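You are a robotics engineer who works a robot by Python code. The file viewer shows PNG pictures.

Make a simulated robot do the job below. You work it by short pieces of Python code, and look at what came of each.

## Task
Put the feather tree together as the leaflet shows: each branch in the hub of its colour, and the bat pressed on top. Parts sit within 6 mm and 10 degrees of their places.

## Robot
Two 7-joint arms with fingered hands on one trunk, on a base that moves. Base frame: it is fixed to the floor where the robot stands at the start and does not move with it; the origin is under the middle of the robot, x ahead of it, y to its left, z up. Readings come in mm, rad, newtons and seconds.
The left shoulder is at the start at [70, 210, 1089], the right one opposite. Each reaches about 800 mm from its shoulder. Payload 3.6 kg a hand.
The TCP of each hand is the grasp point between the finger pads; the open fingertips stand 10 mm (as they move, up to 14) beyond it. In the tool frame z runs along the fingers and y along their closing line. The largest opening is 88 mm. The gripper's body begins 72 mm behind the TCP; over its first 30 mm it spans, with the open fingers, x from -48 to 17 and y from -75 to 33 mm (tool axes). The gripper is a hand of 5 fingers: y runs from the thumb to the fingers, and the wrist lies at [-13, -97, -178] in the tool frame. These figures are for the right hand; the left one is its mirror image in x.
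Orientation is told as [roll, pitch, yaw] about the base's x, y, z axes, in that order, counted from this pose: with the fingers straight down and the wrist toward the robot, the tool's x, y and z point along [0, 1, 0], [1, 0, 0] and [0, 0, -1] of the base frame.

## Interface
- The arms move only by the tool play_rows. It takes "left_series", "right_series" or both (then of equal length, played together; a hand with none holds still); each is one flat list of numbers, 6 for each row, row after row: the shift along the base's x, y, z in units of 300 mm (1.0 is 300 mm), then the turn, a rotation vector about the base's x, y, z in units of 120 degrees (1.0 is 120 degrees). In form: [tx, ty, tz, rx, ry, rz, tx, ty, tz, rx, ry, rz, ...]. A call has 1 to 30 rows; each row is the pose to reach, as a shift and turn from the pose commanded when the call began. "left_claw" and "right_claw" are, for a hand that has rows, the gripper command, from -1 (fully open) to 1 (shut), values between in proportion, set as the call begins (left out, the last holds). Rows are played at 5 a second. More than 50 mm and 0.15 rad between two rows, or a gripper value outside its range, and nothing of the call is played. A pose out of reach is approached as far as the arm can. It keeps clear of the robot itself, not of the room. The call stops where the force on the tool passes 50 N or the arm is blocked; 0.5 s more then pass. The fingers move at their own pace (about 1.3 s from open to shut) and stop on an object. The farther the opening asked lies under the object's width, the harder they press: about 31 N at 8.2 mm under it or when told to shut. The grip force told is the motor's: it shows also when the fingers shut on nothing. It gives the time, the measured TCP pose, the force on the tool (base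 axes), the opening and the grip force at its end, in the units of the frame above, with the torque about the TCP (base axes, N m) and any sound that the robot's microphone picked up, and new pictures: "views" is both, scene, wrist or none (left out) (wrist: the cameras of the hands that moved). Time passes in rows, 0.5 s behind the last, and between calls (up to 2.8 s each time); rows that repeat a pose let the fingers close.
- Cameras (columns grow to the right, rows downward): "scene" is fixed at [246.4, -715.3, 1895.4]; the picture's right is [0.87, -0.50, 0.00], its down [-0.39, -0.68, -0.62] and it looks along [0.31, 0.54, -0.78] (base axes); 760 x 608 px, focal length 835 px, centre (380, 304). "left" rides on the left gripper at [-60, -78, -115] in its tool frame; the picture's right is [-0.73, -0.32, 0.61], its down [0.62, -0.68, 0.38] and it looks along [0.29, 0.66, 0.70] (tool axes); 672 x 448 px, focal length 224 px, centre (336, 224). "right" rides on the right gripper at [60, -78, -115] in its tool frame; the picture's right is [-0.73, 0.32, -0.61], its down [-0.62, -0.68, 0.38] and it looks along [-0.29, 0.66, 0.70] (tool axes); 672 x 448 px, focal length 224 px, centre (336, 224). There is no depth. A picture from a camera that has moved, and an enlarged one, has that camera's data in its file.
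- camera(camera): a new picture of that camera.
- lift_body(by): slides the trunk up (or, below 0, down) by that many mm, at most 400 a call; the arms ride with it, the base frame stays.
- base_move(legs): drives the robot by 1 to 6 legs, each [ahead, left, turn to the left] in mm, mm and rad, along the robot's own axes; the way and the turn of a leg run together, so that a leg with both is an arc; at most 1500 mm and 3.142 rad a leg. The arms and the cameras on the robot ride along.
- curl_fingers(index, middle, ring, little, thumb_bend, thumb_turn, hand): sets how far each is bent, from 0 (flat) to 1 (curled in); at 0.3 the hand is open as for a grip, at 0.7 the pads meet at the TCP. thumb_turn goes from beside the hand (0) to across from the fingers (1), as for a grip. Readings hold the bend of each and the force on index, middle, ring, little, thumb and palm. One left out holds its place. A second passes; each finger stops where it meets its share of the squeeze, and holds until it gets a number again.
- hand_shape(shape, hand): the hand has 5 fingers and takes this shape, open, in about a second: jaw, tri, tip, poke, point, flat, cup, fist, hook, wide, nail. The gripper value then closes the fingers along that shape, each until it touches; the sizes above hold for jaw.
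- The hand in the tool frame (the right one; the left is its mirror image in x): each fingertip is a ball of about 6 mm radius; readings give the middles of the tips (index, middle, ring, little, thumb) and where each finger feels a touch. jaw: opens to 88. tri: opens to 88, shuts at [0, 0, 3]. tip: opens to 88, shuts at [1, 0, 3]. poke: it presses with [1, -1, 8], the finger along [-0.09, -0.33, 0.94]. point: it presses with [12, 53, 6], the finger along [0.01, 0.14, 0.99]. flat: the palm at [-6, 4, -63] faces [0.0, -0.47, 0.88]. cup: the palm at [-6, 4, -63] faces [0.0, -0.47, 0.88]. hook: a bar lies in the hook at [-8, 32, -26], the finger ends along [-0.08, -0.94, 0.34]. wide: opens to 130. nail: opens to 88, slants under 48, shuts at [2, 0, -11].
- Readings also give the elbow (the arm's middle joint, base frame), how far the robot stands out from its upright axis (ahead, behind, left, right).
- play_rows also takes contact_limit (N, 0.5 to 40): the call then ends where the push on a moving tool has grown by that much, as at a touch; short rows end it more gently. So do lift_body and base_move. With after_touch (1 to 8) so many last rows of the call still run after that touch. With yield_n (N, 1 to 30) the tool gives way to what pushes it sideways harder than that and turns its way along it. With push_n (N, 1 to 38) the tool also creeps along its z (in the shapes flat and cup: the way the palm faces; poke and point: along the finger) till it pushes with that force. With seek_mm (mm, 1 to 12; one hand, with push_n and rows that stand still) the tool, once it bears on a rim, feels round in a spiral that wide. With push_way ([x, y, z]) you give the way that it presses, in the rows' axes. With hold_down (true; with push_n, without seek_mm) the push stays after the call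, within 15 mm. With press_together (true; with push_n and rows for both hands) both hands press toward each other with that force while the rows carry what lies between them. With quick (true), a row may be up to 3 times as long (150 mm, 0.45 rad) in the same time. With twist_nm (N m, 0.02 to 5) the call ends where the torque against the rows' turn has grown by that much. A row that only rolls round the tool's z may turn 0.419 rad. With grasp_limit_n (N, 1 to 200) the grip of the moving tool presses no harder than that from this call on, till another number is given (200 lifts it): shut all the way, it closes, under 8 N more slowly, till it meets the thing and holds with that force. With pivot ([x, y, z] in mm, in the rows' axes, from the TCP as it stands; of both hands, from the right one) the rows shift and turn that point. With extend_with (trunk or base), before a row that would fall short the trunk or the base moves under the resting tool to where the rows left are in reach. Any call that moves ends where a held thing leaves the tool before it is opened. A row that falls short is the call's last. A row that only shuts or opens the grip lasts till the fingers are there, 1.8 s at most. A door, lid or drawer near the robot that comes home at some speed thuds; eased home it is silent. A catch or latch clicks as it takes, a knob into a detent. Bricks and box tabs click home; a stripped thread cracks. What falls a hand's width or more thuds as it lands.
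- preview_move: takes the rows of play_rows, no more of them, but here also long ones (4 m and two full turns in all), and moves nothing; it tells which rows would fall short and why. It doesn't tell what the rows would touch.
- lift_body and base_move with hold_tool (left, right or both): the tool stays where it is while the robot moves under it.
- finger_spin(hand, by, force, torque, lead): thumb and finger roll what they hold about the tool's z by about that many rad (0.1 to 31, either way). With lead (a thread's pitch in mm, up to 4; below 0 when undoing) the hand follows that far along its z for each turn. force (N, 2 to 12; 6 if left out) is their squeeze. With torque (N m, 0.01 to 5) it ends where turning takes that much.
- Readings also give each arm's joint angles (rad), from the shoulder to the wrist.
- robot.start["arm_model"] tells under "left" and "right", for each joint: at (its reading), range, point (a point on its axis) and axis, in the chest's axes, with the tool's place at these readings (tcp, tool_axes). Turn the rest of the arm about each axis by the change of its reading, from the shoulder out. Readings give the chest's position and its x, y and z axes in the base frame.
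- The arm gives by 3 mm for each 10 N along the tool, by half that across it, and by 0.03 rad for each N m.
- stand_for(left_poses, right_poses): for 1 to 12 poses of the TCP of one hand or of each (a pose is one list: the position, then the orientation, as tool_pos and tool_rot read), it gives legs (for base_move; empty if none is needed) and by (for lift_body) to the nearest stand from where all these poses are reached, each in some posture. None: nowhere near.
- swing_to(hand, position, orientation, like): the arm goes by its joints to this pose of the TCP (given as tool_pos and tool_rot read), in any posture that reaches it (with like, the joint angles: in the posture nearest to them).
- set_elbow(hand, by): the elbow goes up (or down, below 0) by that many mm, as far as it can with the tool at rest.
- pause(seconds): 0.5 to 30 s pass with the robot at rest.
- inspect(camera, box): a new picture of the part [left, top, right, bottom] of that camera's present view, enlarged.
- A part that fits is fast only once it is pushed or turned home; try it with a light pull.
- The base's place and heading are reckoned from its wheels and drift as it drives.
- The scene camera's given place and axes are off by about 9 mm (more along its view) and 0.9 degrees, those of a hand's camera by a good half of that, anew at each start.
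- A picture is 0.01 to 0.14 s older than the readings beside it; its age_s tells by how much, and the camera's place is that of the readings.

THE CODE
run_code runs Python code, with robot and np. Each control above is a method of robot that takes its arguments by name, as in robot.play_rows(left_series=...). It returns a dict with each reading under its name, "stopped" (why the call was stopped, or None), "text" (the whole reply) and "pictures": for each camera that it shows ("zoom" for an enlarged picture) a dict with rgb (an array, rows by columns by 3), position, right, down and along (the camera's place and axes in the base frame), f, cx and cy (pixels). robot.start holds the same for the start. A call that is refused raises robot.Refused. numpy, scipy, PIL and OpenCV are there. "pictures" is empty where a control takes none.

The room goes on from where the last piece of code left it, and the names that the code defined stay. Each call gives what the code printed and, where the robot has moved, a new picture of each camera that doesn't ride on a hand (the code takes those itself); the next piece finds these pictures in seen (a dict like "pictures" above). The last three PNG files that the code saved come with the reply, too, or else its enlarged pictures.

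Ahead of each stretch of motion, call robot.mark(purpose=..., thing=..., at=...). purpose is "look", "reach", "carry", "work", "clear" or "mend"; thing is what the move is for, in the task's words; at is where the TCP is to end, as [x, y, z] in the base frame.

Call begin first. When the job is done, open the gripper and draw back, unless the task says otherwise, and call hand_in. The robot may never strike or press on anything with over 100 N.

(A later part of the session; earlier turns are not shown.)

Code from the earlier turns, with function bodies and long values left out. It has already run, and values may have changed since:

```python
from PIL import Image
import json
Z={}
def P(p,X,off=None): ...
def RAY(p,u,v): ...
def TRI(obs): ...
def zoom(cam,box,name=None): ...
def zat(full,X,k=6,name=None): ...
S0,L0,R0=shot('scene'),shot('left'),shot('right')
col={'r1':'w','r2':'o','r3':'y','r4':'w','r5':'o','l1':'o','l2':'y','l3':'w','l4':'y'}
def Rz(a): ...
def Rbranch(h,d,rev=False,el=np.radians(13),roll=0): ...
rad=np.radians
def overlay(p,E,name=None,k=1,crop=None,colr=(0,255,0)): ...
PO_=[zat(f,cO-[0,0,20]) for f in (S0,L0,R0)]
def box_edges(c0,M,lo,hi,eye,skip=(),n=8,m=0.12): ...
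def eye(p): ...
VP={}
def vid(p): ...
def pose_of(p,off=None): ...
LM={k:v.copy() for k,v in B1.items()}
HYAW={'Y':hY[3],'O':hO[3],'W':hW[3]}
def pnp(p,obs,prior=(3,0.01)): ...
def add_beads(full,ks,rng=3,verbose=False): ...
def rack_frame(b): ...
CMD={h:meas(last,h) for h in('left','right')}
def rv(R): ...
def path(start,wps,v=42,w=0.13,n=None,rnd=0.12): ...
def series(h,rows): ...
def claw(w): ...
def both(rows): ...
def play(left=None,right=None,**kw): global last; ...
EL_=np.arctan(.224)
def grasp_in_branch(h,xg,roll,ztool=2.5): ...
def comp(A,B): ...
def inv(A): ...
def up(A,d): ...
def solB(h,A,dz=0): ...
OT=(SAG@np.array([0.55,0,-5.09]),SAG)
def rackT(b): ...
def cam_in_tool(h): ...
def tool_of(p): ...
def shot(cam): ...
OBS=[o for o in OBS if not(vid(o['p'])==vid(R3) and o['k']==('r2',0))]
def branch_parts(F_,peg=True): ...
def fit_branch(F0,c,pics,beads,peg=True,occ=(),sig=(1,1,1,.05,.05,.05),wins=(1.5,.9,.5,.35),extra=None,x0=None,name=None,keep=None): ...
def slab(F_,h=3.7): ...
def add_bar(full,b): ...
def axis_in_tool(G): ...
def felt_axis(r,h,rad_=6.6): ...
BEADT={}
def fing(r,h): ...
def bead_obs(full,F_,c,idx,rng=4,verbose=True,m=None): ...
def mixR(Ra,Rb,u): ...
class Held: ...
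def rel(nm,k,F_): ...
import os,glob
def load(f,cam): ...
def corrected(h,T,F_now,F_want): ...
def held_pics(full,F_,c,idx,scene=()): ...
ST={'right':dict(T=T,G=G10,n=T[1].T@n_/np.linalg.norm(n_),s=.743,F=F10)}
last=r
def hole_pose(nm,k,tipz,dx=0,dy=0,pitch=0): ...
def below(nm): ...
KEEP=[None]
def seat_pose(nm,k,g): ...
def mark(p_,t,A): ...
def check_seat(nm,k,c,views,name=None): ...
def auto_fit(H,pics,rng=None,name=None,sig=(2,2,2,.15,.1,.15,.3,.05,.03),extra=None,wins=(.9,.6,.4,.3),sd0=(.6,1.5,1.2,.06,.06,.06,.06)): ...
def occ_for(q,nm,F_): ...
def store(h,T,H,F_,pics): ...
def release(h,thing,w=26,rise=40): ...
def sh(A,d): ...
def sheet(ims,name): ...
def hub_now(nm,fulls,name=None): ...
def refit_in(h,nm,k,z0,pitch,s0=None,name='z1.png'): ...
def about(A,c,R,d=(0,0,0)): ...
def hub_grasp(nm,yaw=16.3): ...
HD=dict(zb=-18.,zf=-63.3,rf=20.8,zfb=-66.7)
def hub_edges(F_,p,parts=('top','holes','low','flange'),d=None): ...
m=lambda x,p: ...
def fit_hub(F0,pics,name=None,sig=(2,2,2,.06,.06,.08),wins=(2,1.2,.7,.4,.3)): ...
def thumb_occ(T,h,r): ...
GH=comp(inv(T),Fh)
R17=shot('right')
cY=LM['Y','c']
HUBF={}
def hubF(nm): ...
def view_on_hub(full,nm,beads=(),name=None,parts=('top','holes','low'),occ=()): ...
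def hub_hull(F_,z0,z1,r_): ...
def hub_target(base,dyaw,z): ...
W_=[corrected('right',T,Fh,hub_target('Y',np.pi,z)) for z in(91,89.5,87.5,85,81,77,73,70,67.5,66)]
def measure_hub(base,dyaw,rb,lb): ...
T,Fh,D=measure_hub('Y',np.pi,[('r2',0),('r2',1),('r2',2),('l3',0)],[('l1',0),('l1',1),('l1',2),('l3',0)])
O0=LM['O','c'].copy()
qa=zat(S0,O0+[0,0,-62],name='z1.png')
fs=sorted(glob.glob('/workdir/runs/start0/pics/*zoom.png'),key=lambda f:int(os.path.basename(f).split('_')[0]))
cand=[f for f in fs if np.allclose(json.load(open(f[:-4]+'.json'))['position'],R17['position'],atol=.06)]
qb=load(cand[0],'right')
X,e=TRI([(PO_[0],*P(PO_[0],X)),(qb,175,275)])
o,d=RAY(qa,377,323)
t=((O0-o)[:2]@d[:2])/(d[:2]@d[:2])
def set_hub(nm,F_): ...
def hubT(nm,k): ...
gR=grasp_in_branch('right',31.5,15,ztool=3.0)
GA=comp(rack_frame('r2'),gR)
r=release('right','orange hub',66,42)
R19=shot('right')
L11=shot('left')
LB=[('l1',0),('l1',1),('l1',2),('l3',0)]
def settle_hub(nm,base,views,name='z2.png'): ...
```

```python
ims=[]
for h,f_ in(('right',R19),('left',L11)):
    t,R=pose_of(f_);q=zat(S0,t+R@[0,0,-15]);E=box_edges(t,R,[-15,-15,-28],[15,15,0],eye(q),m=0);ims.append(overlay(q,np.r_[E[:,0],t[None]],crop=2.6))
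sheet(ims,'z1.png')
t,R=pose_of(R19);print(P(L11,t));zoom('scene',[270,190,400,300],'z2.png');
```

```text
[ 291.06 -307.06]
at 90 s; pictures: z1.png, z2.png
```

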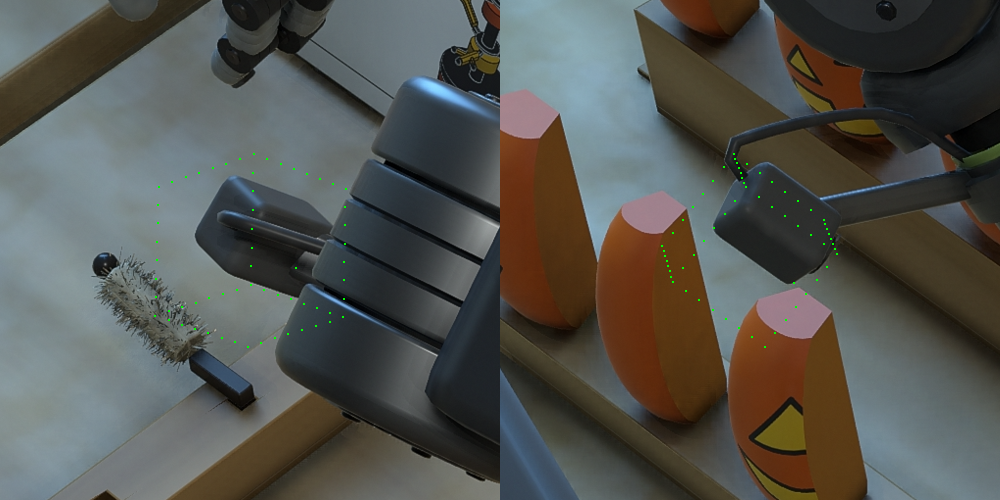

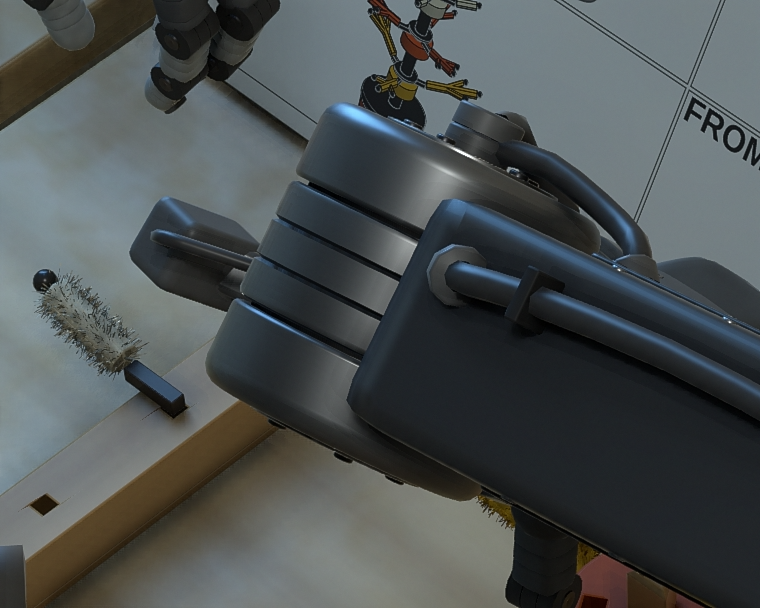

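```python
def hand_spheres(h,w=26):
    y=w/2+6;S=[(7,y,3,6.5),(-7,y,3,6.5),(0,-y,2,7),(7,y+9,-8,7),(-7,y+10,-8,7),(7,y+13,-21,8),(-7,y+15,-19,8),(0,y+8,-45,15),(-13,2,-72,28),(-14,-32,-100,33),(2,-y-6,-20,9),(5,-y-10,-45,14),(5,-32,-70,18),
       (-21,18,-30,9),(-33,14,-37,9),(-21,-4,-36,8),(-31,-4,-42,8),(-13,-64,-134,42),(-13,-97,-178,56)]
    t,R=cam_in_tool('right');S+=[(*(t+R@[0,0,-d]),r_) for d,r_ in((6,14),(20,14),(36,5))]+[(*(t+(np.array([15,-65,-125.])-t)*u),7) for u in(.3,.55,.8)]
    S=np.array(S,float)
    if h=='left':S[:,0]*=-1
    return S
def branch_spheres(F_,c):
    B=BEADT[c];a=np.array([22,0,6.5]);S=[(*(a+(B[0]-a)*u),7) for u in np.linspace(0,1,9)]+[(x,0,3,4.5) for x in(0,8,16)]+[(0,0,z,4) for z in(-7,-13)]
    for b in B[1:]:
        f=B[0]+(a-B[0])*(B[0][0]-b[0]+30)/(B[0][0]-22);S+=[(*(f+(b-f)*u),5.5) for u in(.35,.6,.8,1)]
    S=np.array(S,float);S[:,:3]=F_[0]+S[:,:3]@F_[1].T;return S
def hub_spheres(F_,nm):
    S=[(18*np.cos(t),18*np.sin(t),-9,11) for t in np.arange(10)*np.pi/5]+[(0,0,z,12) for z in(-25,-40,-55)]+[(14*np.cos(t),14*np.sin(t),-62,7) for t in np.arange(8)*np.pi/4]
    S+=[(0,0,z,3.5) for z in(5,12,19,27)] if nm=='W' else [(0,0,9,11)]
    S=np.array(S,float);S[:,:3]=F_[0]+S[:,:3]@F_[1].T;return S
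WORLD={('Y',k):branch_spheres(hubT('Y',k),'y') for k in range(3)};WORLD['Y']=hub_spheres(hubF('Y'),'Y');WORLD['O']=hub_spheres(hubF('O'),'O')
WORLD['base']=np.array([(*(cY+[42*np.cos(t),42*np.sin(t),z]),16) for t in np.arange(14)*np.pi/7 for z in(-52,-80)])
for b in('r1','r2','r4','r5','l1','l3'):WORLD[b]=branch_spheres(rackT(b),col[b])
def clear(h,A,world,skip=(),w=26,held=None):
    S=hand_spheres(h,w).copy();S[:,:3]=A[0]+S[:,:3]@A[1].T
    if held is not None:S=np.r_[S,np.c_[A[0]+held[:,:3]@A[1].T,held[:,3]]]
    best=(1e9,None,None)
    for k,O in world.items():
        if k in skip:continue
        d=np.linalg.norm(S[:,None,:3]-O[None,:,:3],axis=2)-S[:,3:]-O[:,3];i=np.unravel_index(d.argmin(),d.shape)
        if d[i]<best[0]:best=(round(float(d[i]),1),k,int(i[0]))
    return best
def grasp_in_branch(h,xg,roll,ztool=2.5,tilt=None):
    R=Rbranch(h,0,False,EL_ if tilt is None else rad(tilt),rad(roll));c=np.array([xg,0,9.75+(xg-59.3)*.224-0.3]);return c-R[:,2]*ztool,R
WF=dict(WORLD);FW=hub_target('O',np.pi,69.9)
for k in range(3):WF['O',k]=branch_spheres(hubT('O',k),'o');WF['W',k]=branch_spheres(comp(FW,(Rz(k*2*np.pi/3)@[17,0,0],Rz(k*2*np.pi/3))),'w')
WF['W']=hub_spheres(FW,'W')
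def mind(h,A,world,skip):return min((clear(h,up(A,d),world,skip) for d in(0,15,30,50)),key=lambda t:t[0])
for b,h,xg,world,skip in[('r2','right',31.5,WORLD,['r2']),('r5','right',31.5,WF,['r5','r2',('O',0),('O',1),'W',('W',0),('W',1),('W',2)]),('r1','right',33,WF,['r1','r2','r5']),('r4','right',33,WF,['r4','r2','r5']),('l1','left',31.5,WF,['l1']),('l3','left',33,WF,['l1','l3'])]:
    for tilt in(None,5):
        print(b,tilt,[(roll,mind(h,comp(rack_frame(b),grasp_in_branch(h,xg,roll,3,tilt)),world,skip)) for roll in(0,10,15,22,30)])
```

```text
r2 None [(0, (17.0, 'r1', 2)), (10, (17.8, 'r1', 2)), (15, (18.5, 'r1', 2)), (22, (19.8, 'r1', 2)), (30, (21.6, 'r1', 2))]
r2 5 [(0, (17.0, 'r1', 2)), (10, (17.8, 'r1', 2)), (15, (18.5, 'r1', 2)), (22, (19.8, 'r1', 2)), (30, (21.6, 'r1', 2))]
r5 None [(0, (-2.9, ('Y', 1), 19)), (10, (7.6, ('Y', 1), 19)), (15, (15.7, ('Y', 1), 19)), (22, (19.8, 'r4', 2)), (30, (21.7, 'r4', 2))]
r5 5 [(0, (8.7, ('Y', 1), 19)), (10, (14.1, ('Y', 1), 19)), (15, (18.5, 'r4', 2)), (22, (19.8, 'r4', 2)), (30, (21.7, 'r4', 2))]
r1 None [(0, (59.1, ('O', 2), 9)), (10, (45.5, ('O', 2), 17)), (15, (34.8, ('O', 2), 18)), (22, (21.1, ('O', 2), 18)), (30, (11.3, ('O', 2), 20))]
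r1 5 [(0, (71.1, ('O', 2), 9)), (10, (61.3, ('O', 2), 17)), (15, (53.5, ('O', 2), 19)), (22, (35.8, ('O', 2), 19)), (30, (16.0, ('O', 2), 19))]
r4 None [(0, (-7.2, ('O', 2), 20)), (10, (14.3, ('O', 2), 20)), (15, (15.2, ('Y', 1), 19)), (22, (9.4, ('W', 1), 21)), (30, (16.5, ('W', 1), 21))]
r4 5 [(0, (2.1, ('O', 2), 20)), (10, (18.1, ('O', 2), 21)), (15, (26.5, ('Y', 1), 19)), (22, (20.0, ('W', 1), 21)), (30, (26.6, ('W', 1), 21))]
l1 None [(0, (64.0, 'l3', 6)), (10, (59.2, 'l3', 6)), (15, (57.4, 'l3', 6)), (22, (53.2, 'l3', 7)), (30, (46.5, 'l3', 7))]
l1 5 [(0, (63.6, 'l3', 6)), (10, (59.0, 'l3', 6)), (15, (57.2, 'l3', 6)), (22, (53.1, 'l3', 7)), (30, (46.4, 'l3', 7))]
l3 None [(0, (81.3, ('O', 1), 20)), (10, (80.5, ('O', 1), 20)), (15, (82.8, ('O', 1), 21)), (22, (78.3, ('Y', 2), 19)), (30, (70.0, ('Y', 2), 19))]
l3 5 [(0, (97.6, ('O', 1), 20)), (10, (98.6, ('O', 1), 20)), (15, (101.4, ('O', 1), 20)), (22, (97.3, ('Y', 2), 19)), (30, (91.0, ('Y', 2), 19))]
at 90 s; pictures: none, as the robot has not moved
```

```python
def path_clear(h,rows,world=None,skip=(),w=26,held=None):
    pts=[CMD[h]]+rows;fine=[((a[0]+b[0])/2,mixR(a[1],b[1],.5)) for a,b in zip(pts,pts[1:])]
    o=[(clear(h,A,world or WORLD,skip,w,held),i) for i,A in enumerate(rows)]+[(clear(h,A,world or WORLD,skip,w,held),i-.5) for i,A in enumerate(fine)];o.sort(key=lambda t:t[0][0]);print('clearance',o[:3]);return o[0][0][0]
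def ok(**rows):
    rp=robot.preview_move(**{h+'_series':series(h,v) for h,v in both(rows).items()});t=rp['text'].split('\n')[0];print(t);assert t.startswith('every row is in reach'),rp['text']
gR=grasp_in_branch('right',31.5,15,ztool=3.0);GA=comp(rack_frame('r2'),gR);GA=sh(GA,[-.7,1,-.5])
rows=path(CMD['right'],[(np.array([648,-170,965.]),mixR(CMD['right'][1],GA[1],.6)),up(GA,85),up(GA,18)],v=36)+[up(GA,d) for d in(9,3,0,0)]
assert path_clear('right',rows,skip=['r2'],w=40)>8;ok(right=rows)
mark('reach','orange branch',GA);r=play(right=rows,right_claw=claw(24));fing(r,'right')
def at_rack(h,b,nb,bi,bars=()):
    full=shot(h);n0=len(OBS);obs=add_beads(full,nb,4);del OBS[n0:];obs+=[add_bar(full,k) for k in(b,)+tuple(bars)];print('pnp',len(obs),pnp(full,obs,(.7,.001)));T=tool_of(full);F0=rackT(b)
    pl=zat(full,F0[0]+F0[1]@[9,0,0]);bo=bead_obs(full,F0,col[b],bi,3)
    Fb=fit_branch(F0,col[b],[pl],bo,peg=False,occ=[slab(F0)],sig=(.3,.3,.3,.01,.01,.04));G=comp(inv(T),Fb);ax=axis_in_tool(G);print(ax,'tool-cmd',T[0]-CMD[h][0])
    zat(full,F0[0]+F0[1]@[35,0,5],k=2.5,name='z1.png');return T,G,ax
T,G,ax=at_rack('right','r2',[('r1',0)],[],['r1'])
```

```text
clearance [((11.9, 'r1', 2), 12), ((11.9, 'r1', 2), 13), ((11.9, 'r1', 2), 12.5)]
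every row is in reach
right rows 14 miss [ 0.11 -2.07  0.98] [-0.14 -0.17  0.05] F [0.0, -0.1, 0.0] T [-0.02, 0.01, -0.01] w 24.7 0.1 q [1.25, 0.648, -2.187, 1.756, 0.499, -0.96, 1.401]
t 93.2 stopped None chest z 1288.7 ["right joints allow a turn about the tool's z of: [1.396, -0.698]"]
right tips [[6.8, 18.5, 2.7], [-8.0, 16.8, 3.0], [0.0, -18.8, 1.7]] ff [0.0, 0.0, 0.0, 0.0, 0.1, 0.1] touch None
right 58/76 med 0.03
right 65/65 med 0.02
pnp 3 (array([ 0.17, -0.04, -0.09,  0.  , -0.  , -0.  ]), np.float64(0.33874079790194855))
right 53/70 med 0.05
d [ 0.12 -0.09 -0.05] [0.2  0.08 0.44] +- [0.16 0.12 0.26] [0.55 0.56 0.4 ] extra []
[array([6.5 , 0.53, 2.12]), array([-0.68,  0.57,  2.14]), array([-7.85,  0.62,  2.17])] tool-cmd [ 0.38 -2.25  0.22]
at 93 s; pictures: scene, z1.png
```

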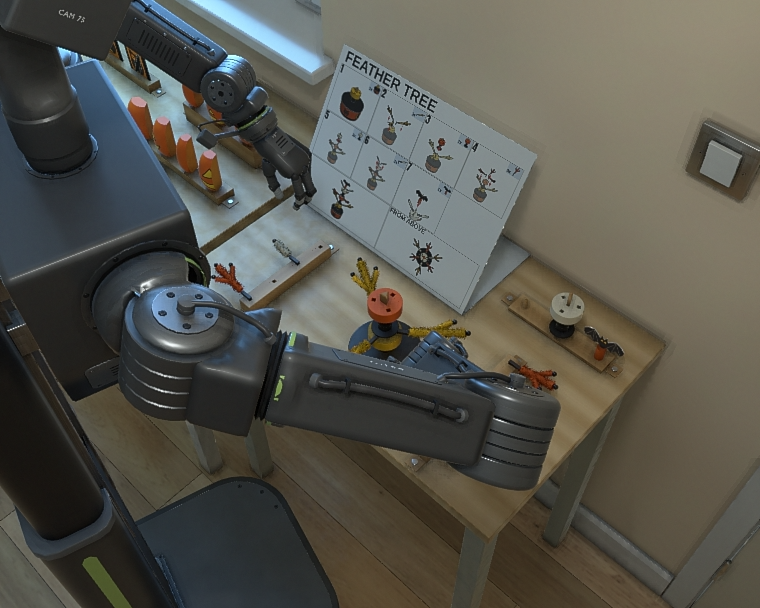

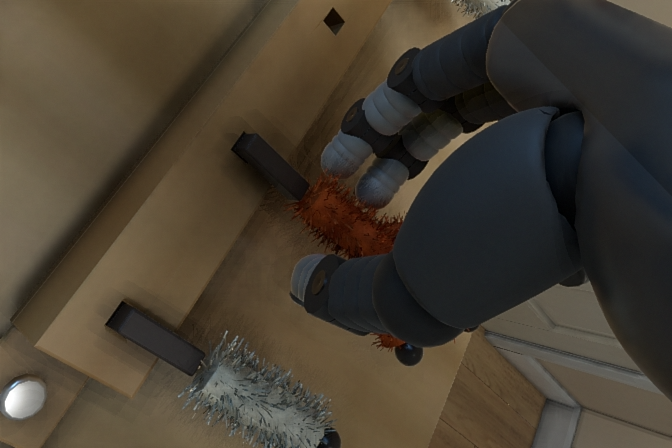

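```python
def grip(h,T,ax,b,n=5,force=6,yt=-.3,zt=2.8,dx=0):
    d=T[1]@[dx,ax[1][1]-yt,ax[1][2]-zt];A=sh(CMD[h],d)
    r=play(**{h:[A]*n,h+'_claw':1.0},grasp_limit_n=force);fing(r,h);fa=felt_axis(r,h);print('felt',fa)
    assert 5<r[h+'_grip_width']<15 and -1<fa[2]<5.5 and abs(fa[1])<3.5
    T2=sh(T,d);G=comp(inv(T2),rackT(b));ST[h]=dict(T=T2,G=G,n=np.array([0,1.,0]),s=.72);return T2,G
def carry_rows(h,T,G,Fe,mids,lift=(1.5,5,11,18,27),v=30,w=.11):
    c0=CMD[h];off=c0[0]-T[0];Gi=inv(G);Fs=comp(T,G);rows=[up(c0,d) for d in lift]
    wp=[(np.array(p_,float),mixR(Fs[1],Fe[1],u)) for p_,u in mids]+[Fe]
    W_=[comp(w_,Gi) for w_ in wp];W_=[(a+off*.8,b) for a,b in W_]
    return rows+path(rows[-1],W_,v=v,w=w)+[W_[-1]]
T,G=grip('right',T,ax,'r2',dx=.8)
WORLD.pop('r2');Fe=up(hubT('O',2),16.2+6)
rows=carry_rows('right',T,G,Fe,[((648,-185,930),.35),((632,-105,972),.9)])
assert path_clear('right',rows[:-3],w=10,held=branch_spheres(G,'o'))>5;ok(right=rows)
mark('carry','orange branch',seat_pose('O',2,gR));r=play(right=rows);fing(r,'right')
def measure(h,nm,k,c,idx,beads=(),scene=(),other=None,obeads=(),name='z1.png',sd0=(.6,1.5,1.2,.06,.06,.06,.06),inhole=False,keepz=None):
    S=ST[h];KEEP[0]=below(nm) if inhole else None
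    full=shot(h);view_on_hub(full,nm,beads);T=tool_of(full);F0=comp(T,S['G']);H=Held(F0,c,T[1]@S['n'],S['s']);pics=held_pics(full,F0,c,idx)
    views=[(S0,u) for u in scene]
    if other:
        fo=shot('left' if h=='right' else 'right');view_on_hub(fo,nm,obeads);views+=[(fo,u) for u in other]
    for f_,u in views:
        q=zat(f_,F0[0]+F0[1]@([5,0,-4] if u[0] in('L','bar') else BEADT[c][u].mean(0)));q['use']=u;q['occ']=occ_for(q,nm,F0);pics.append(q)
    F_=auto_fit(H,pics,name=name,sd0=sd0);D=rel(nm,k,F_);store(h,T,H,F_,pics);print('tool-cmd',T[0]-CMD[h][0]);KEEP[0]=None;return D
D=measure('right','O',2,'o',[1],[('r1',0)],other=[['L']],obeads=LB)
```

```text
right rows 5 miss [ 0.39 -1.69  1.56] [-0.11 -0.28  0.05] F [-0.7, -0.4, -0.1] T [-0.02, 0.03, 0.03] w 11.5 5.5 q [1.248, 0.642, -2.185, 1.752, 0.501, -0.96, 1.4]
t 94.8 stopped None chest z 1288.7 ["right joints allow a turn about the tool's z of: [1.396, -0.698]"]
right tips [[6.9, 10.2, 2.9], [-7.1, 9.5, 3.2], [-0.4, -11.5, 2.1]] ff [1.9, 2.8, 0.0, 0.1, 4.8, 0.1] touch [[7.2, 5.6, 3.3], [-6.6, 5.7, 2.8], None, None, [0.5, -8.4, 3.0]]
felt [ 0.4  -1.49  3.92]
clearance [((19.9, 'r1', 42), -0.5), ((20.1, 'r1', 42), 0), ((20.4, 'r1', 42), 0.5)]
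every row is in reach
right rows 16 miss [ 0.06 -1.06  2.09] [-0.43 -0.05  0.11] F [-0.8, 1.3, -0.3] T [-0.01, 0.0, 0.0] w 9.5 6.1 q [1.819, 0.169, -2.244, 2.042, 1.258, -1.3, 2.084]
t 98.3 stopped None chest z 1288.1 ["right joints allow a turn about the tool's z of: [1.047, -1.222]"]
right tips [[7.5, 9.0, 3.2], [-7.4, 9.4, 2.7], [0.3, -11.3, 2.2]] ff [1.5, 2.3, 0.0, 0.1, 3.8, 0.1] touch [[6.5, 6.0, 2.6], [-7.4, 4.2, 3.4], None, None, [0.2, -5.4, 2.5]]
view right [ 0.13 -0.44 -0.03] [-0.    0.02  0.01] inl 162 of 184 beads 0
view left [-0.36  0.39 -0.36] [-0.    0.03 -0.  ] inl 128 of 184 beads 4
coarse [-0.12 -0.17  0.46] [ 2.08 -2.1  -3.08] 0.07 score 0.92
right 98/117 med 0.05; right 23/28 med 0.04; left 120/138 med 0.07
d [-0.01  1.14  0.03] [-1.59  0.04 -3.3 ] s 0.77 [0.06 0.02] +- [0.08 0.2  0.08] [0.59 0.35 0.43] [0.01 0.03 0.02]
origin [-0.05  0.41 22.44] tip [ 0.05 -0.01  6.25] rot [-1.5  -0.38 -3.12]
axis [array([ 5.84, -0.55,  2.68]), array([-1.33, -0.9 ,  2.79]), array([-8.49, -1.24,  2.91])]
tool-cmd [-0.26 -1.58  0.62]
at 98 s; pictures: scene, z1.png
```

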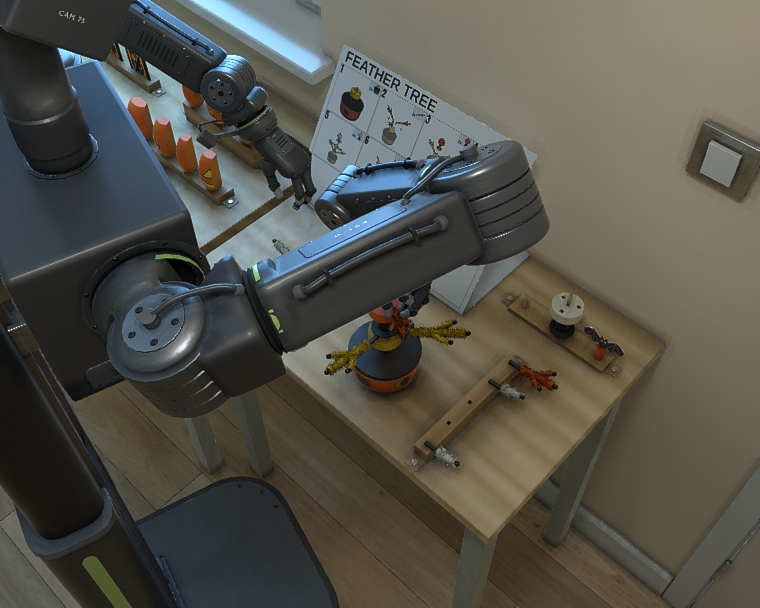

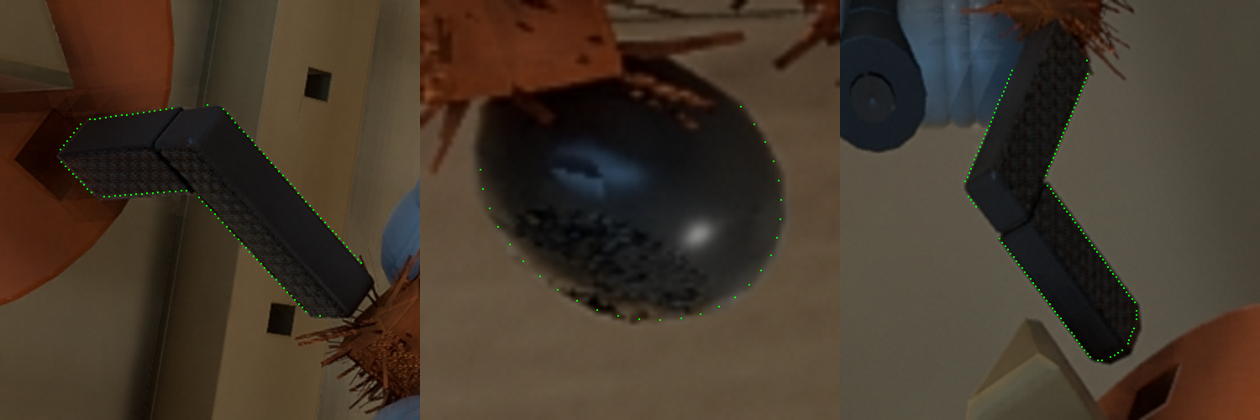

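```python
def insert(h,nm,k,dx=.3,dy=0,zs=(3.5,1.5,0,-2.5,-6,-10,-13.5,-16.4),limit=3,pitch=-.5):
    S=ST[h];W_=[corrected(h,S['T'],S['F'],hole_pose(nm,k,z,dx=dx,dy=dy,pitch=pitch)) for z in zs]
    rows=[((CMD[h][0]+W_[0][0])/2,mixR(CMD[h][1],W_[0][1],.6))]+W_
    r=play(**{h:rows},contact_limit=limit);fing(r,h);return r
def peek(h,nm,k,c,obeads):
    """the stem against its seat, in both hand cameras"""
    Hh=hubT(nm,k);ims=[]
    for cam,b in((h,()),('left' if h=='right' else 'right',obeads)):
        f_=shot(cam);view_on_hub(f_,nm,b);q=zat(f_,Hh[0]+Hh[1]@[6,0,3]);im=overlay(q,box_edges(Hh[0],Hh[1],[-2.93,-2.93,0],[20,2.93,5.85],eye(q),m=0),crop=2.2);ims.append(Image.fromarray((255*(np.asarray(im)/255.)**.7).astype('uint8')))
    sheet(ims,'z1.png')
r=insert('right','O',2);peek('right','O',2,'o',LB)
```

```text
right rows 9 miss [ 0.63 -1.85  1.45] [-0.01  0.01 -0.06] F [-0.6, -1.1, 0.2] T [-0.02, 0.0, 0.01] w 9.5 6.2 q [1.768, 0.147, -2.281, 2.026, 1.159, -1.285, 2.1]
t 100.8 stopped None chest z 1288.1 ["right joints allow a turn about the tool's z of: [1.047, -1.222]"]
right tips [[7.5, 9.0, 3.2], [-7.4, 9.4, 2.7], [0.3, -11.3, 2.2]] ff [1.7, 2.3, 0.0, 0.0, 3.9, 0.0] touch [[7.2, 4.9, 3.4], [-7.5, 4.2, 3.2], None, None, [-0.8, -6.2, 3.4]]
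view right [-0.17  0.17  0.41] [ 0.04  0.03 -0.05] inl 153 of 184 beads 0
view left [-0.62  0.33 -0.16] [-0.01 -0.04 -0.02] inl 117 of 184 beads 4
at 101 s; pictures: scene, z1.png
```

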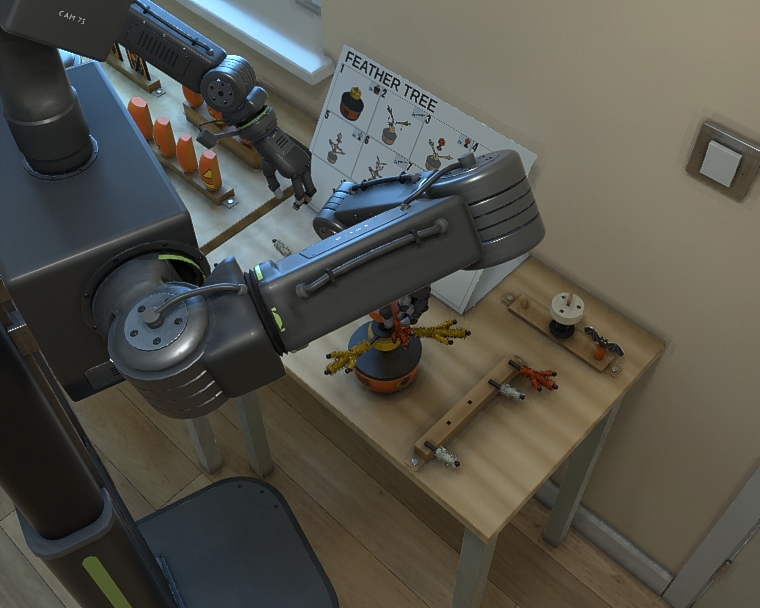

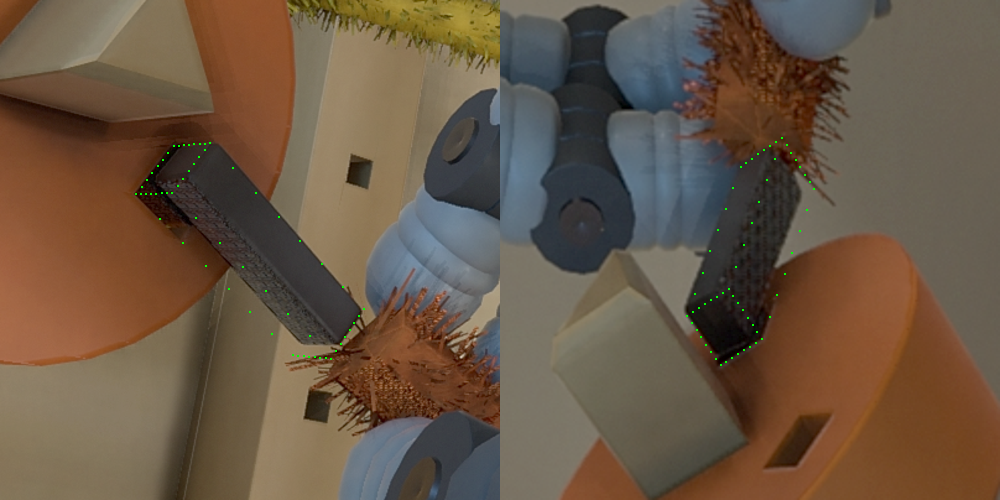

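```python
def release(h,thing,w=26,rise=40,down=0.):
    c=up(CMD[h],-down);mark('clear',thing,up(c,rise));return play(**{h:[c,c,up(c,6),up(c,rise/2),up(c,rise)],h+'_claw':claw(w)})
r=release('right','orange branch',24,38,down=.8)
WORLD['O',2]=branch_spheres(hubT('O',2),'o')
gR=grasp_in_branch('right',31.5,22,ztool=2.8);GA=sh(comp(rack_frame('r5'),gR),[-.3,1.8,-.5])
print(solB('right',GA)[0],solB('right',seat_pose('O',0,gR))[0],clear('right',seat_pose('O',0,gR),WORLD))
rows=path(CMD['right'],[(np.array([740,-185,975.]),mixR(CMD['right'][1],GA[1],.7)),(GA[0]+[8,-8,85],GA[1]),up(GA,18)],v=36)+[up(GA,d) for d in(9,3,0,0)]
assert path_clear('right',rows,skip=['r5'])>8;ok(right=rows)
mark('reach','orange branch',GA);r=play(right=rows);fing(r,'right')
T,G,ax=at_rack('right','r5',[('r1',0)],[1],[])
L12=shot('left');view_on_hub(L12,'O',LB);check_seat('O',2,'o',[(L12,[['bar']]),(S0,[[0,1,2]])],'z2.png');
```

```text
right rows 5 miss [-0.17 -0.65  2.75] [-0.01  0.01  0.  ] F [-0.2, -0.2, -1.1] T [0.01, 0.0, 0.01] w 23.9 0.1 q [1.854, 0.175, -2.236, 2.082, 1.236, -1.304, 2.07]
t 103.1 stopped None chest z 1290.6 ["right joints allow a turn about the tool's z of: [1.222, -1.222]"]
0.5764824547849936 0.5796856986882526 (13.0, 'O', 0)
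clearance [((19.9, 'r4', 2), 13), ((19.9, 'r4', 2), 14), ((19.9, 'r4', 2), 13.5)]
every row is in reach
right rows 15 miss [-1.5  -1.45 -0.62] [ 0.01 -0.01  0.09] F [-0.4, -0.3, 0.2] T [0.01, 0.05, 0.03] w 23.9 0.1 q [1.253, 0.223, -2.133, 0.923, 1.25, -0.787, 0.735]
t 106.4 stopped None chest z 1288.2 ["right joints allow a turn about the tool's z of: [0.873, -0.698]"]
right tips [[7.2, 17.5, 3.4], [-6.5, 17.7, 2.9], [-1.8, -18.5, 2.3]] ff [0.0, 0.0, 0.0, 0.1, 0.0, 0.1] touch None
right 50/75 med 0.05
pnp 1 (array([ 0.09,  0.01,  0.03,  0.  ,  0.  , -0.  ]), np.float64(0.0013951867047268252))
bead right 1 0.34 (array([ 0.78, -1.21]), np.float64(4.01), np.float64(0.71))
right 56/67 med 0.05
d [-0.09 -0.03  0.02] [-0.38  0.06  0.04] +- [0.2  0.08 0.25] [0.44 0.3  0.16] extra [0.02 0.07]
[array([4.84, 0.32, 1.16]), array([-2.33,  0.33,  1.17]), array([-9.51,  0.34,  1.18])] tool-cmd [-0.69 -1.51 -0.75]
view left [ 0.6  -0.51 -0.34] [0.2  0.26 0.07] inl 38 of 184 beads 4
coarse [ 0.07  1.56 -1.57] [-3.12  0.89  2.45] 0.05 score 0.56
left 45/54 med 0.10; scene 12/84 med 0.21
d [-0.23 -0.43 -0.68] [-0.19  2.87  4.44] s 1.0 [0. 0.] +- [0.36 0.27 0.19] [1.61 0.65 0.42] [0. 0. 0.]
origin [-0.04 -0.43 -0.67] tip [ -1.13  -0.52 -16.84] rot [-0.15  3.87  4.44]
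at 106 s; pictures: scene, z1.png, z2.png
```

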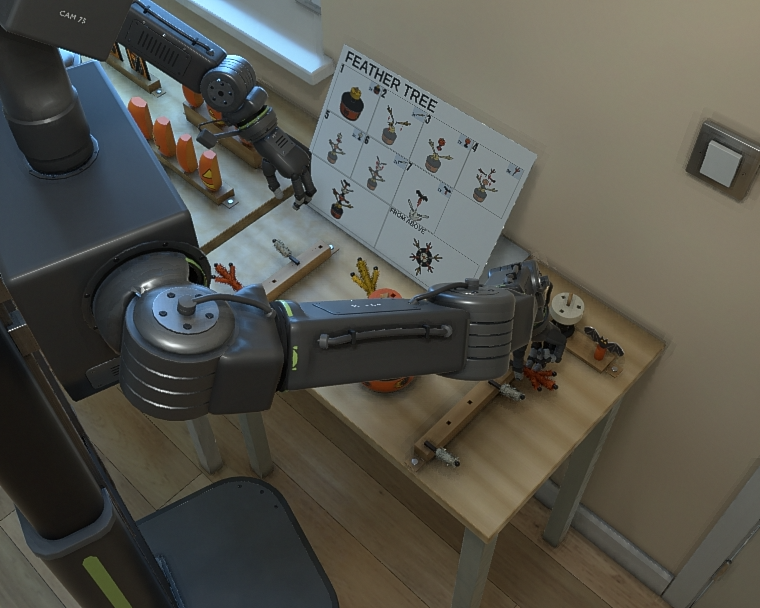

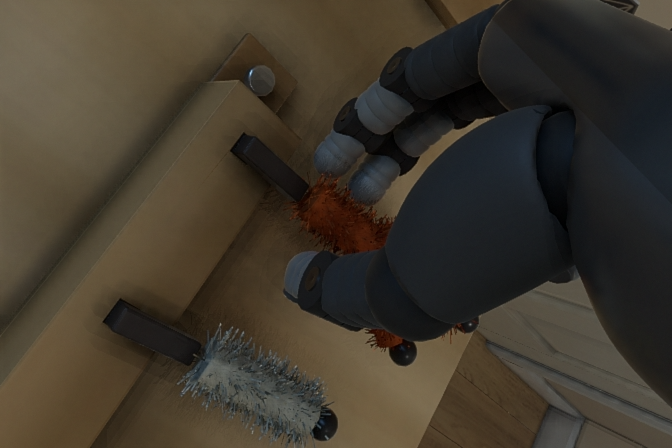

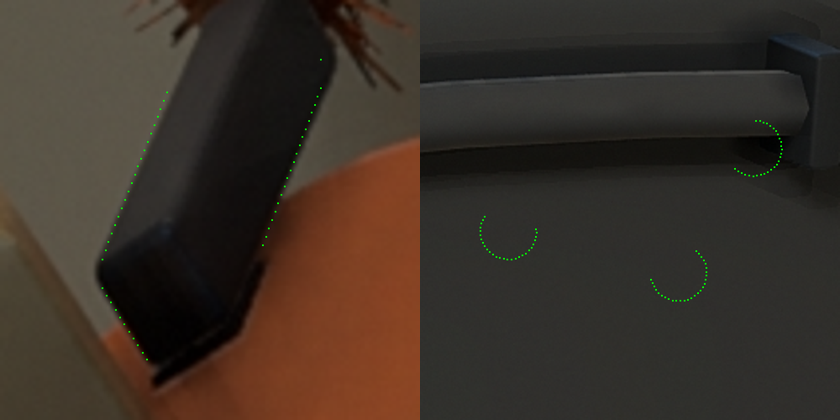

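```python
Fold=hubF('O')
def settle_hub(nm,base,views,name='z2.png',sig=(1,1,.3,.02,.02,.04)):
    F0=hubF(nm);oc=[hub_hull(F0,0,-18,27.5),hub_hull(F0,-60,-64,22.5),hub_hull(F0,-18,-69,12)];pp=[]
    for f_,b in views:
        if f_['cam']!='scene' and b is not None:view_on_hub(f_,'Y',b,occ=oc)
        q=zat(f_,F0[0]+[0,0,-22],k=6 if f_['cam']=='scene' else 4.5);q['use']=('top','holes','low','flange');pp.append(q)
    for q in pp:q['eye0']=eye(q);q.pop('a0',None)
    F_=fit_hub(F0,pp,name,sig=sig,wins=(3,2,1.2,.7,.4,.3));set_hub(nm,F_);D=comp(inv(comp(hubF(base),(np.zeros(3),Rz(np.pi)))),F_);print(nm,'on',base,D[0],'foot',D[0]+D[1]@[0,0,-69.9],np.degrees(rv(D[1])))
settle_hub('O','Y',[(L12,LB)]);zat(L12,cY+[0,0,45],k=3.5,name='z1.png');
```

```text
view left [-0.39  0.29 -0.19] [0.01 0.03 0.01] inl 56 of 114 beads 4
left 175/224 med 0.10
d [-0.79 -2.71 -0.  ] [ 1.5  -0.82  0.47] +- [0.05 0.24 0.1 ] [0.09 0.08 0.29]
O on Y [-0.72 -2.79 69.87] foot [ 0.19 -0.82  0.01] [ 1.61 -0.74 -0.05]
at 106 s; pictures: z2.png, z1.png
```

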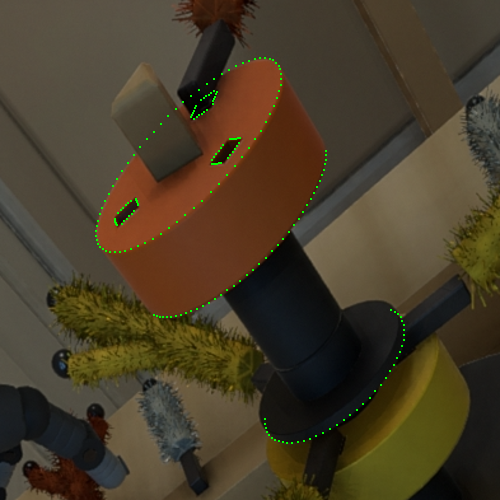

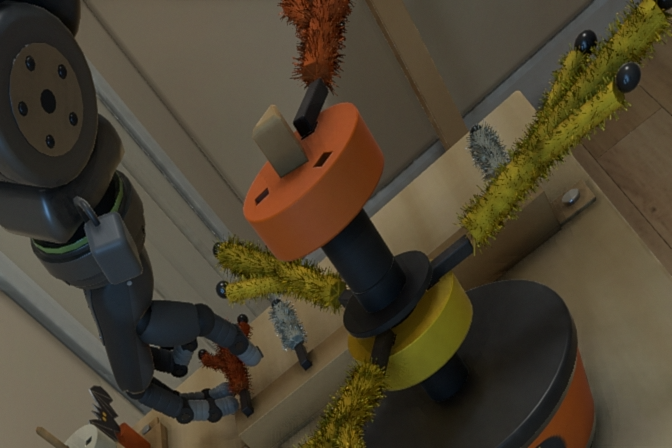

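```python
WORLD['O']=hub_spheres(hubF('O'),'O');WORLD['O',2]=branch_spheres(hubT('O',2),'o')
T,G=grip('right',T,ax,'r5',dx=-.7)
WORLD.pop('r5');Fe=up(hubT('O',0),16.2+6)
rows=carry_rows('right',T,G,Fe,[((795,-178,900),.12),((745,-125,965),.5),((665,-62,972),.92)],v=32,w=.13)
assert path_clear('right',rows[:-3],w=10,held=branch_spheres(G,'o'))>5;ok(right=rows)
mark('carry','orange branch',seat_pose('O',0,gR));r=play(right=rows);fing(r,'right')
def upper_occ(names):
    oc=[]
    for n_ in names:F0=hubF(n_);oc+=[hub_hull(F0,0,-18,28.5),hub_hull(F0,-60,-64,23),hub_hull(F0,-18,-69,13)]
    return oc
def look_hub(nm,views,name='z2.png',sig=(1.5,1.5,.3,.02,.02,.03)):
    """views: (picture, beads); fixes them on the yellow hub, then fits hub nm"""
    F0=hubF(nm);pp=[]
    for f_,b in views:
        if f_['cam']!='scene':view_on_hub(f_,'Y',b,occ=upper_occ('O' if nm=='O' else 'OW'))
        q=zat(f_,F0[0]+[0,0,-16],k=6 if f_['cam']=='scene' else 4.);q['use']=('top','holes','low');pp.append(q)
    F_=fit_hub(F0,pp,name,sig=sig,wins=(3,2,1.2,.7,.4,.3));set_hub(nm,F_);D=comp(inv(comp(hubF('Y'),(np.zeros(3),Rz(np.pi*(nm=='O'))))),F_);print(nm,'on Y',D[0],np.degrees(rv(D[1])))
def measure(h,nm,k,c,idx,beads=(),scene=(),other=None,obeads=(),name='z1.png',sd0=(.6,1.5,1.2,.06,.06,.06,.06),inhole=False,scene_hub=False):
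    S=ST[h];full=shot(h);fo=shot('left' if h=='right' else 'right')
    look_hub(nm,[(full,beads),(fo,obeads)]+([(S0,None)] if scene_hub else []));KEEP[0]=below(nm) if inhole else None
    T=tool_of(full);F0=comp(T,S['G']);H=Held(F0,c,T[1]@S['n'],S['s']);pics=held_pics(full,F0,c,idx)
    for f_,u in [(S0,u) for u in scene]+[(fo,u) for u in other or []]:
        q=zat(f_,F0[0]+F0[1]@([5,0,-4] if u[0] in('L','bar') else BEADT[c][u].mean(0)));q['use']=u;q['occ']=occ_for(q,nm,F0);pics.append(q)
    F_=auto_fit(H,pics,name=name,sd0=sd0);D=rel(nm,k,F_);store(h,T,H,F_,pics);print('tool-cmd',T[0]-CMD[h][0]);KEEP[0]=None;return D
D=measure('right','O',0,'o',[1],[('l3',0),('l1',1),('l1',2)],other=[['L']],obeads=LB)
```

```text
right rows 5 miss [-1.37 -1.6  -0.42] [ 0.01 -0.01  0.09] F [0.0, 1.0, -0.2] T [0.0, 0.01, -0.01] w 10.5 6.1 q [1.253, 0.222, -2.129, 0.918, 1.255, -0.787, 0.726]
t 107.9 stopped None chest z 1288.2 ["right joints allow a turn about the tool's z of: [0.873, -0.698]"]
right tips [[6.5, 11.1, 2.5], [-6.5, 10.4, 2.9], [-0.5, -10.9, 1.6]] ff [1.9, 3.2, 0.0, 0.0, 5.5, 0.0] touch [[6.7, 6.9, 2.9], [-7.2, 5.3, 4.5], None, None, [0.0, -7.4, 3.1]]
felt [-0.12 -0.83  5.35]
clearance [((20.3, 'O', 38), 18), ((21.2, 'r4', 42), -0.5), ((21.3, 'r4', 42), 0)]
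every row is in reach
right rows 22 miss [ 133.97 -149.01 -153.48] [ -0.65   2.75 -92.18] F [-0.4, 0.0, -0.1] T [0.01, 0.01, 0.01] w 0.0 4.5 q [1.293, 0.255, -2.112, 0.995, 1.236, -0.826, 0.75]
t 109.5 stopped stopped in row 6 (right hand): the held thing left the tool; the commanded pose is now the measured one chest z 1288.2 ["right joints allow a turn about the tool's z of: [1.047, -0.698]", 'stopped in row 6 (right hand): the held thing left the tool; the commanded pose is now the measured one']
right tips [[6.9, 5.6, 2.9], [-8.1, 2.6, 4.4], [0.3, -5.2, 2.4]] ff [0.0, 0.0, 0.1, 0.0, 0.0, 0.0] touch None
view right [0. 0. 0.] [0. 0. 0.] inl 0 of 100 beads 0
Traceback (most recent call last):
  File "code114", line 21, in measure
    look_hub(nm,[(full,beads),(fo,obeads)]+([(S0,None)] if scene_hub else []));KEEP[0]=below(nm) if inhole else None
    ~~~~~~~~^^^^^^^^^^^^^^^^^^^^^^^^^^^^^^^^^^^^^^^^^^^^^^^^^^^^^^^^^^^^^^^^^^
  File "code114", line 16, in look_hub
    if f_['cam']!='scene':view_on_hub(f_,'Y',b,occ=upper_occ('O' if nm=='O' else 'OW'))
                          ~~~~~~~~~~~^^^^^^^^^^^^^^^^^^^^^^^^^^^^^^^^^^^^^^^^^^^^^^^^^^
  File "code103", line 17, in view_on_hub
    return overlay(ph,E,crop=1.3)
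  File "code22", line 48, in overlay
    im=im.crop(b);k=500/im.size[0];uv=uv-b[:2]
PIL.Image.DecompressionBombError: Image size (670518597904 pixels) exceeds limit of 178956970 pixels, could be decompression bomb DOS attack.
at 110 s; pictures: scene, 644_zoom.png
```

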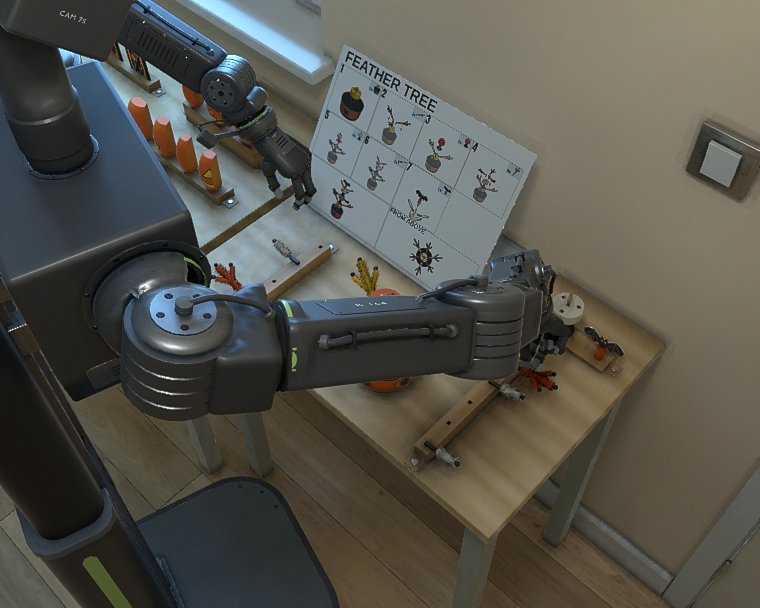

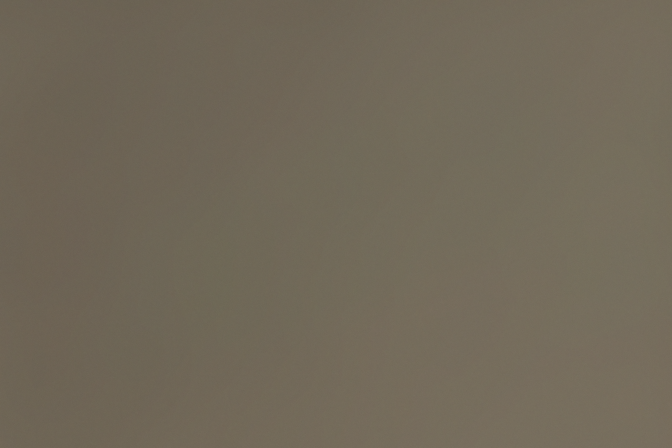

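```python
KEEP[0]=None;R20=shot('right');VP.pop(vid(R20),None);F0=rackT('r5');zat(R20,F0[0]+F0[1]@[35,0,5],k=2.5,name='z1.png')
q=zat(S0,F0[0]+F0[1]@[45,0,5]);overlay(q,np.r_[F0[0]+BEADT['o']@F0[1].T,branch_parts(F0,False)[0]],'z2.png')
L13=shot('left');VP.pop(vid(L13),None);view_on_hub(L13,'Y',LB,occ=upper_occ('O'));q=zat(L13,F0[0]+F0[1]@[20,0,5]);overlay(q,np.r_[F0[0]+BEADT['o']@F0[1].T,branch_parts(F0,False)[0]],'z3.png');print(last['right_tool_pos'],GA[0])
```

```text
view left [-0.37  0.26 -0.23] [0.01 0.04 0.01] inl 59 of 118 beads 4
[809.3, -192.7, 815.7] [ 808.6  -191.35  796.12]
at 110 s; pictures: z1.png, z2.png, z3.png
```

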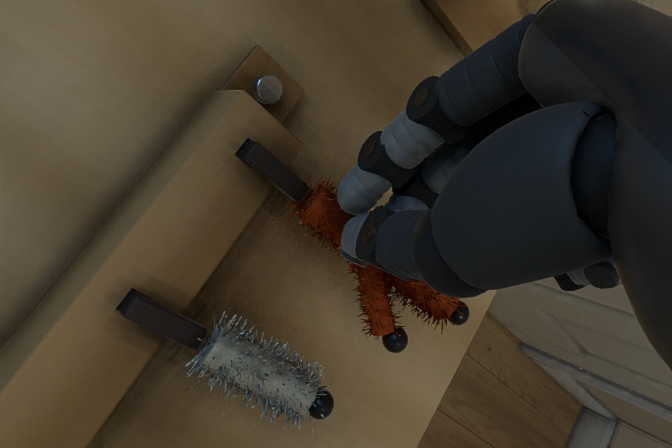

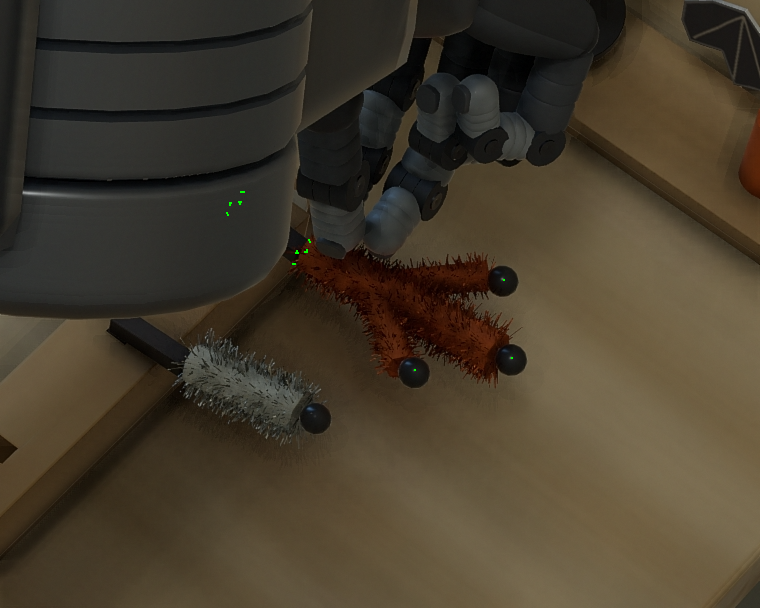

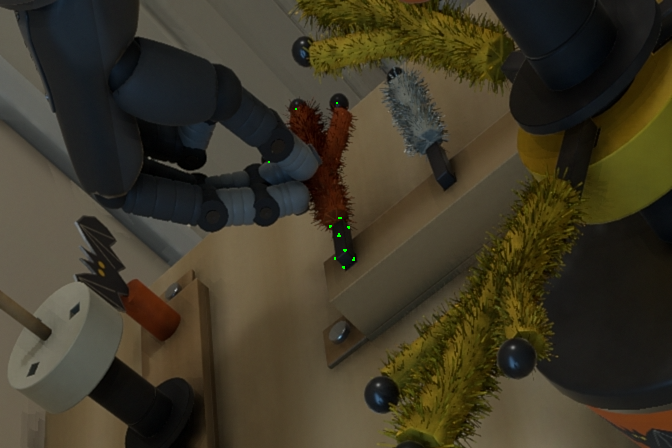

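```python
n0=len(OBS);obs=add_beads(R20,[('r5',0),('r5',1)],3,True);del OBS[n0:];obs+=[add_bar(R20,'r5')];print(pnp(R20,obs,(.7,.001)))
F0=rackT('r4');H=Held(F0,'w',F0[1][:,1],1.0);pp=[]
for f_,u in((R20,['bar']),(R20,[0]),(S0,[0]),(L13,['bar'])):
    q=zat(f_,F0[0]+F0[1]@([9,0,3] if u==['bar'] else BEADT['w'][0]));q['use']=u;q['occ']=[slab(F0)];pp.append(q)
F4=H.fit(pp,[0,0,0,0,0,rad(5),0,0,0],sig=(.3,.4,.3,.03,.02,.15,1e-4,1e-4,1e-4),wins=(2,1.2,.7,.4),name='z2.png')
RK={'r4':comp(F4,inv(OT))};_rf=rack_frame
def rack_frame(b):return RK.get(b) or _rf(b)
LM['r4',0]=F4[0]+F4[1]@BEADT['w'][0];WORLD['r4']=branch_spheres(F4,'w');WORLD['r5']=branch_spheres(rackT('r5'),'o')
T=tool_of(R20);CMD['right']=(T[0]-[-.7,-1.5,0],CMD['right'][1])
gR=grasp_in_branch('right',31.5,22,ztool=1.5);GA=sh(comp(rack_frame('r5'),gR),[.7,1.5,0])
mark('mend','orange branch',GA);c0=CMD['right']
r=play(right=[c0,up(GA,16),up(GA,9),up(GA,3),GA,GA],right_claw=claw(24));fing(r,'right')
T,G,ax=at_rack('right','r5',[('r4',0),('r5',1)],[1],['r4'])
```

```text
('r5', 0) 0.29 (array([1.2 , 0.29]), np.float64(3.99), np.float64(0.76))
('r5', 1) 0.36 (array([-0.93, -3.77]), np.float64(4.03), np.float64(0.83))
right 66/78 med 0.06
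(array([-0.2 , -0.52, -0.18,  0.  , -0.  , -0.  ]), np.float64(0.6910064330989201))
right 56/73 med 0.08; right 8/28 med 0.40; scene 27/28 med 0.06; left 28/43 med 0.11
d [-0.42 -0.41  0.17] [ 1.59 -0.9   4.5 ] s 1.0 [0. 0.] +- [0.08 0.04 0.13] [0.47 0.17 0.13] [0. 0. 0.]
right rows 6 miss [-1.61 -0.76  0.65] [ 0.03 -0.12 -0.02] F [-0.6, 0.2, 0.2] T [0.02, 0.02, -0.03] w 21.6 0.1 q [1.241, 0.227, -2.107, 0.918, 1.23, -0.796, 0.728]
t 112.2 stopped None chest z 1288.2 ["right joints allow a turn about the tool's z of: [0.873, -0.698]"]
right tips [[7.2, 18.1, 4.1], [-7.0, 17.7, 2.8], [-0.1, -18.6, 2.8]] ff [0.0, 0.0, 0.0, 0.0, 0.0, 0.1] touch None
right 51/68 med 0.04
right 71/73 med 0.07
pnp 4 (array([-0.54,  3.19,  2.22, -0.  ,  0.01,  0.  ]), np.float64(0.39099137917767735))
bead right 1 0.36 (array([-0.17, -0.28]), np.float64(4.13), np.float64(0.81))
right 52/68 med 0.13
d [-0.12  0.63  0.19] [-0.18  0.01 -0.58] +- [0.27 0.08 0.26] [0.44 0.37 0.17] extra [ 0.22 -0.13]
[array([3.14, 0.88, 3.73]), array([-4.03,  0.84,  3.79]), array([-11.2 ,   0.81,   3.84])] tool-cmd [-1.19  1.58  2.3 ]
at 112 s; pictures: scene, z2.png, z1.png
```

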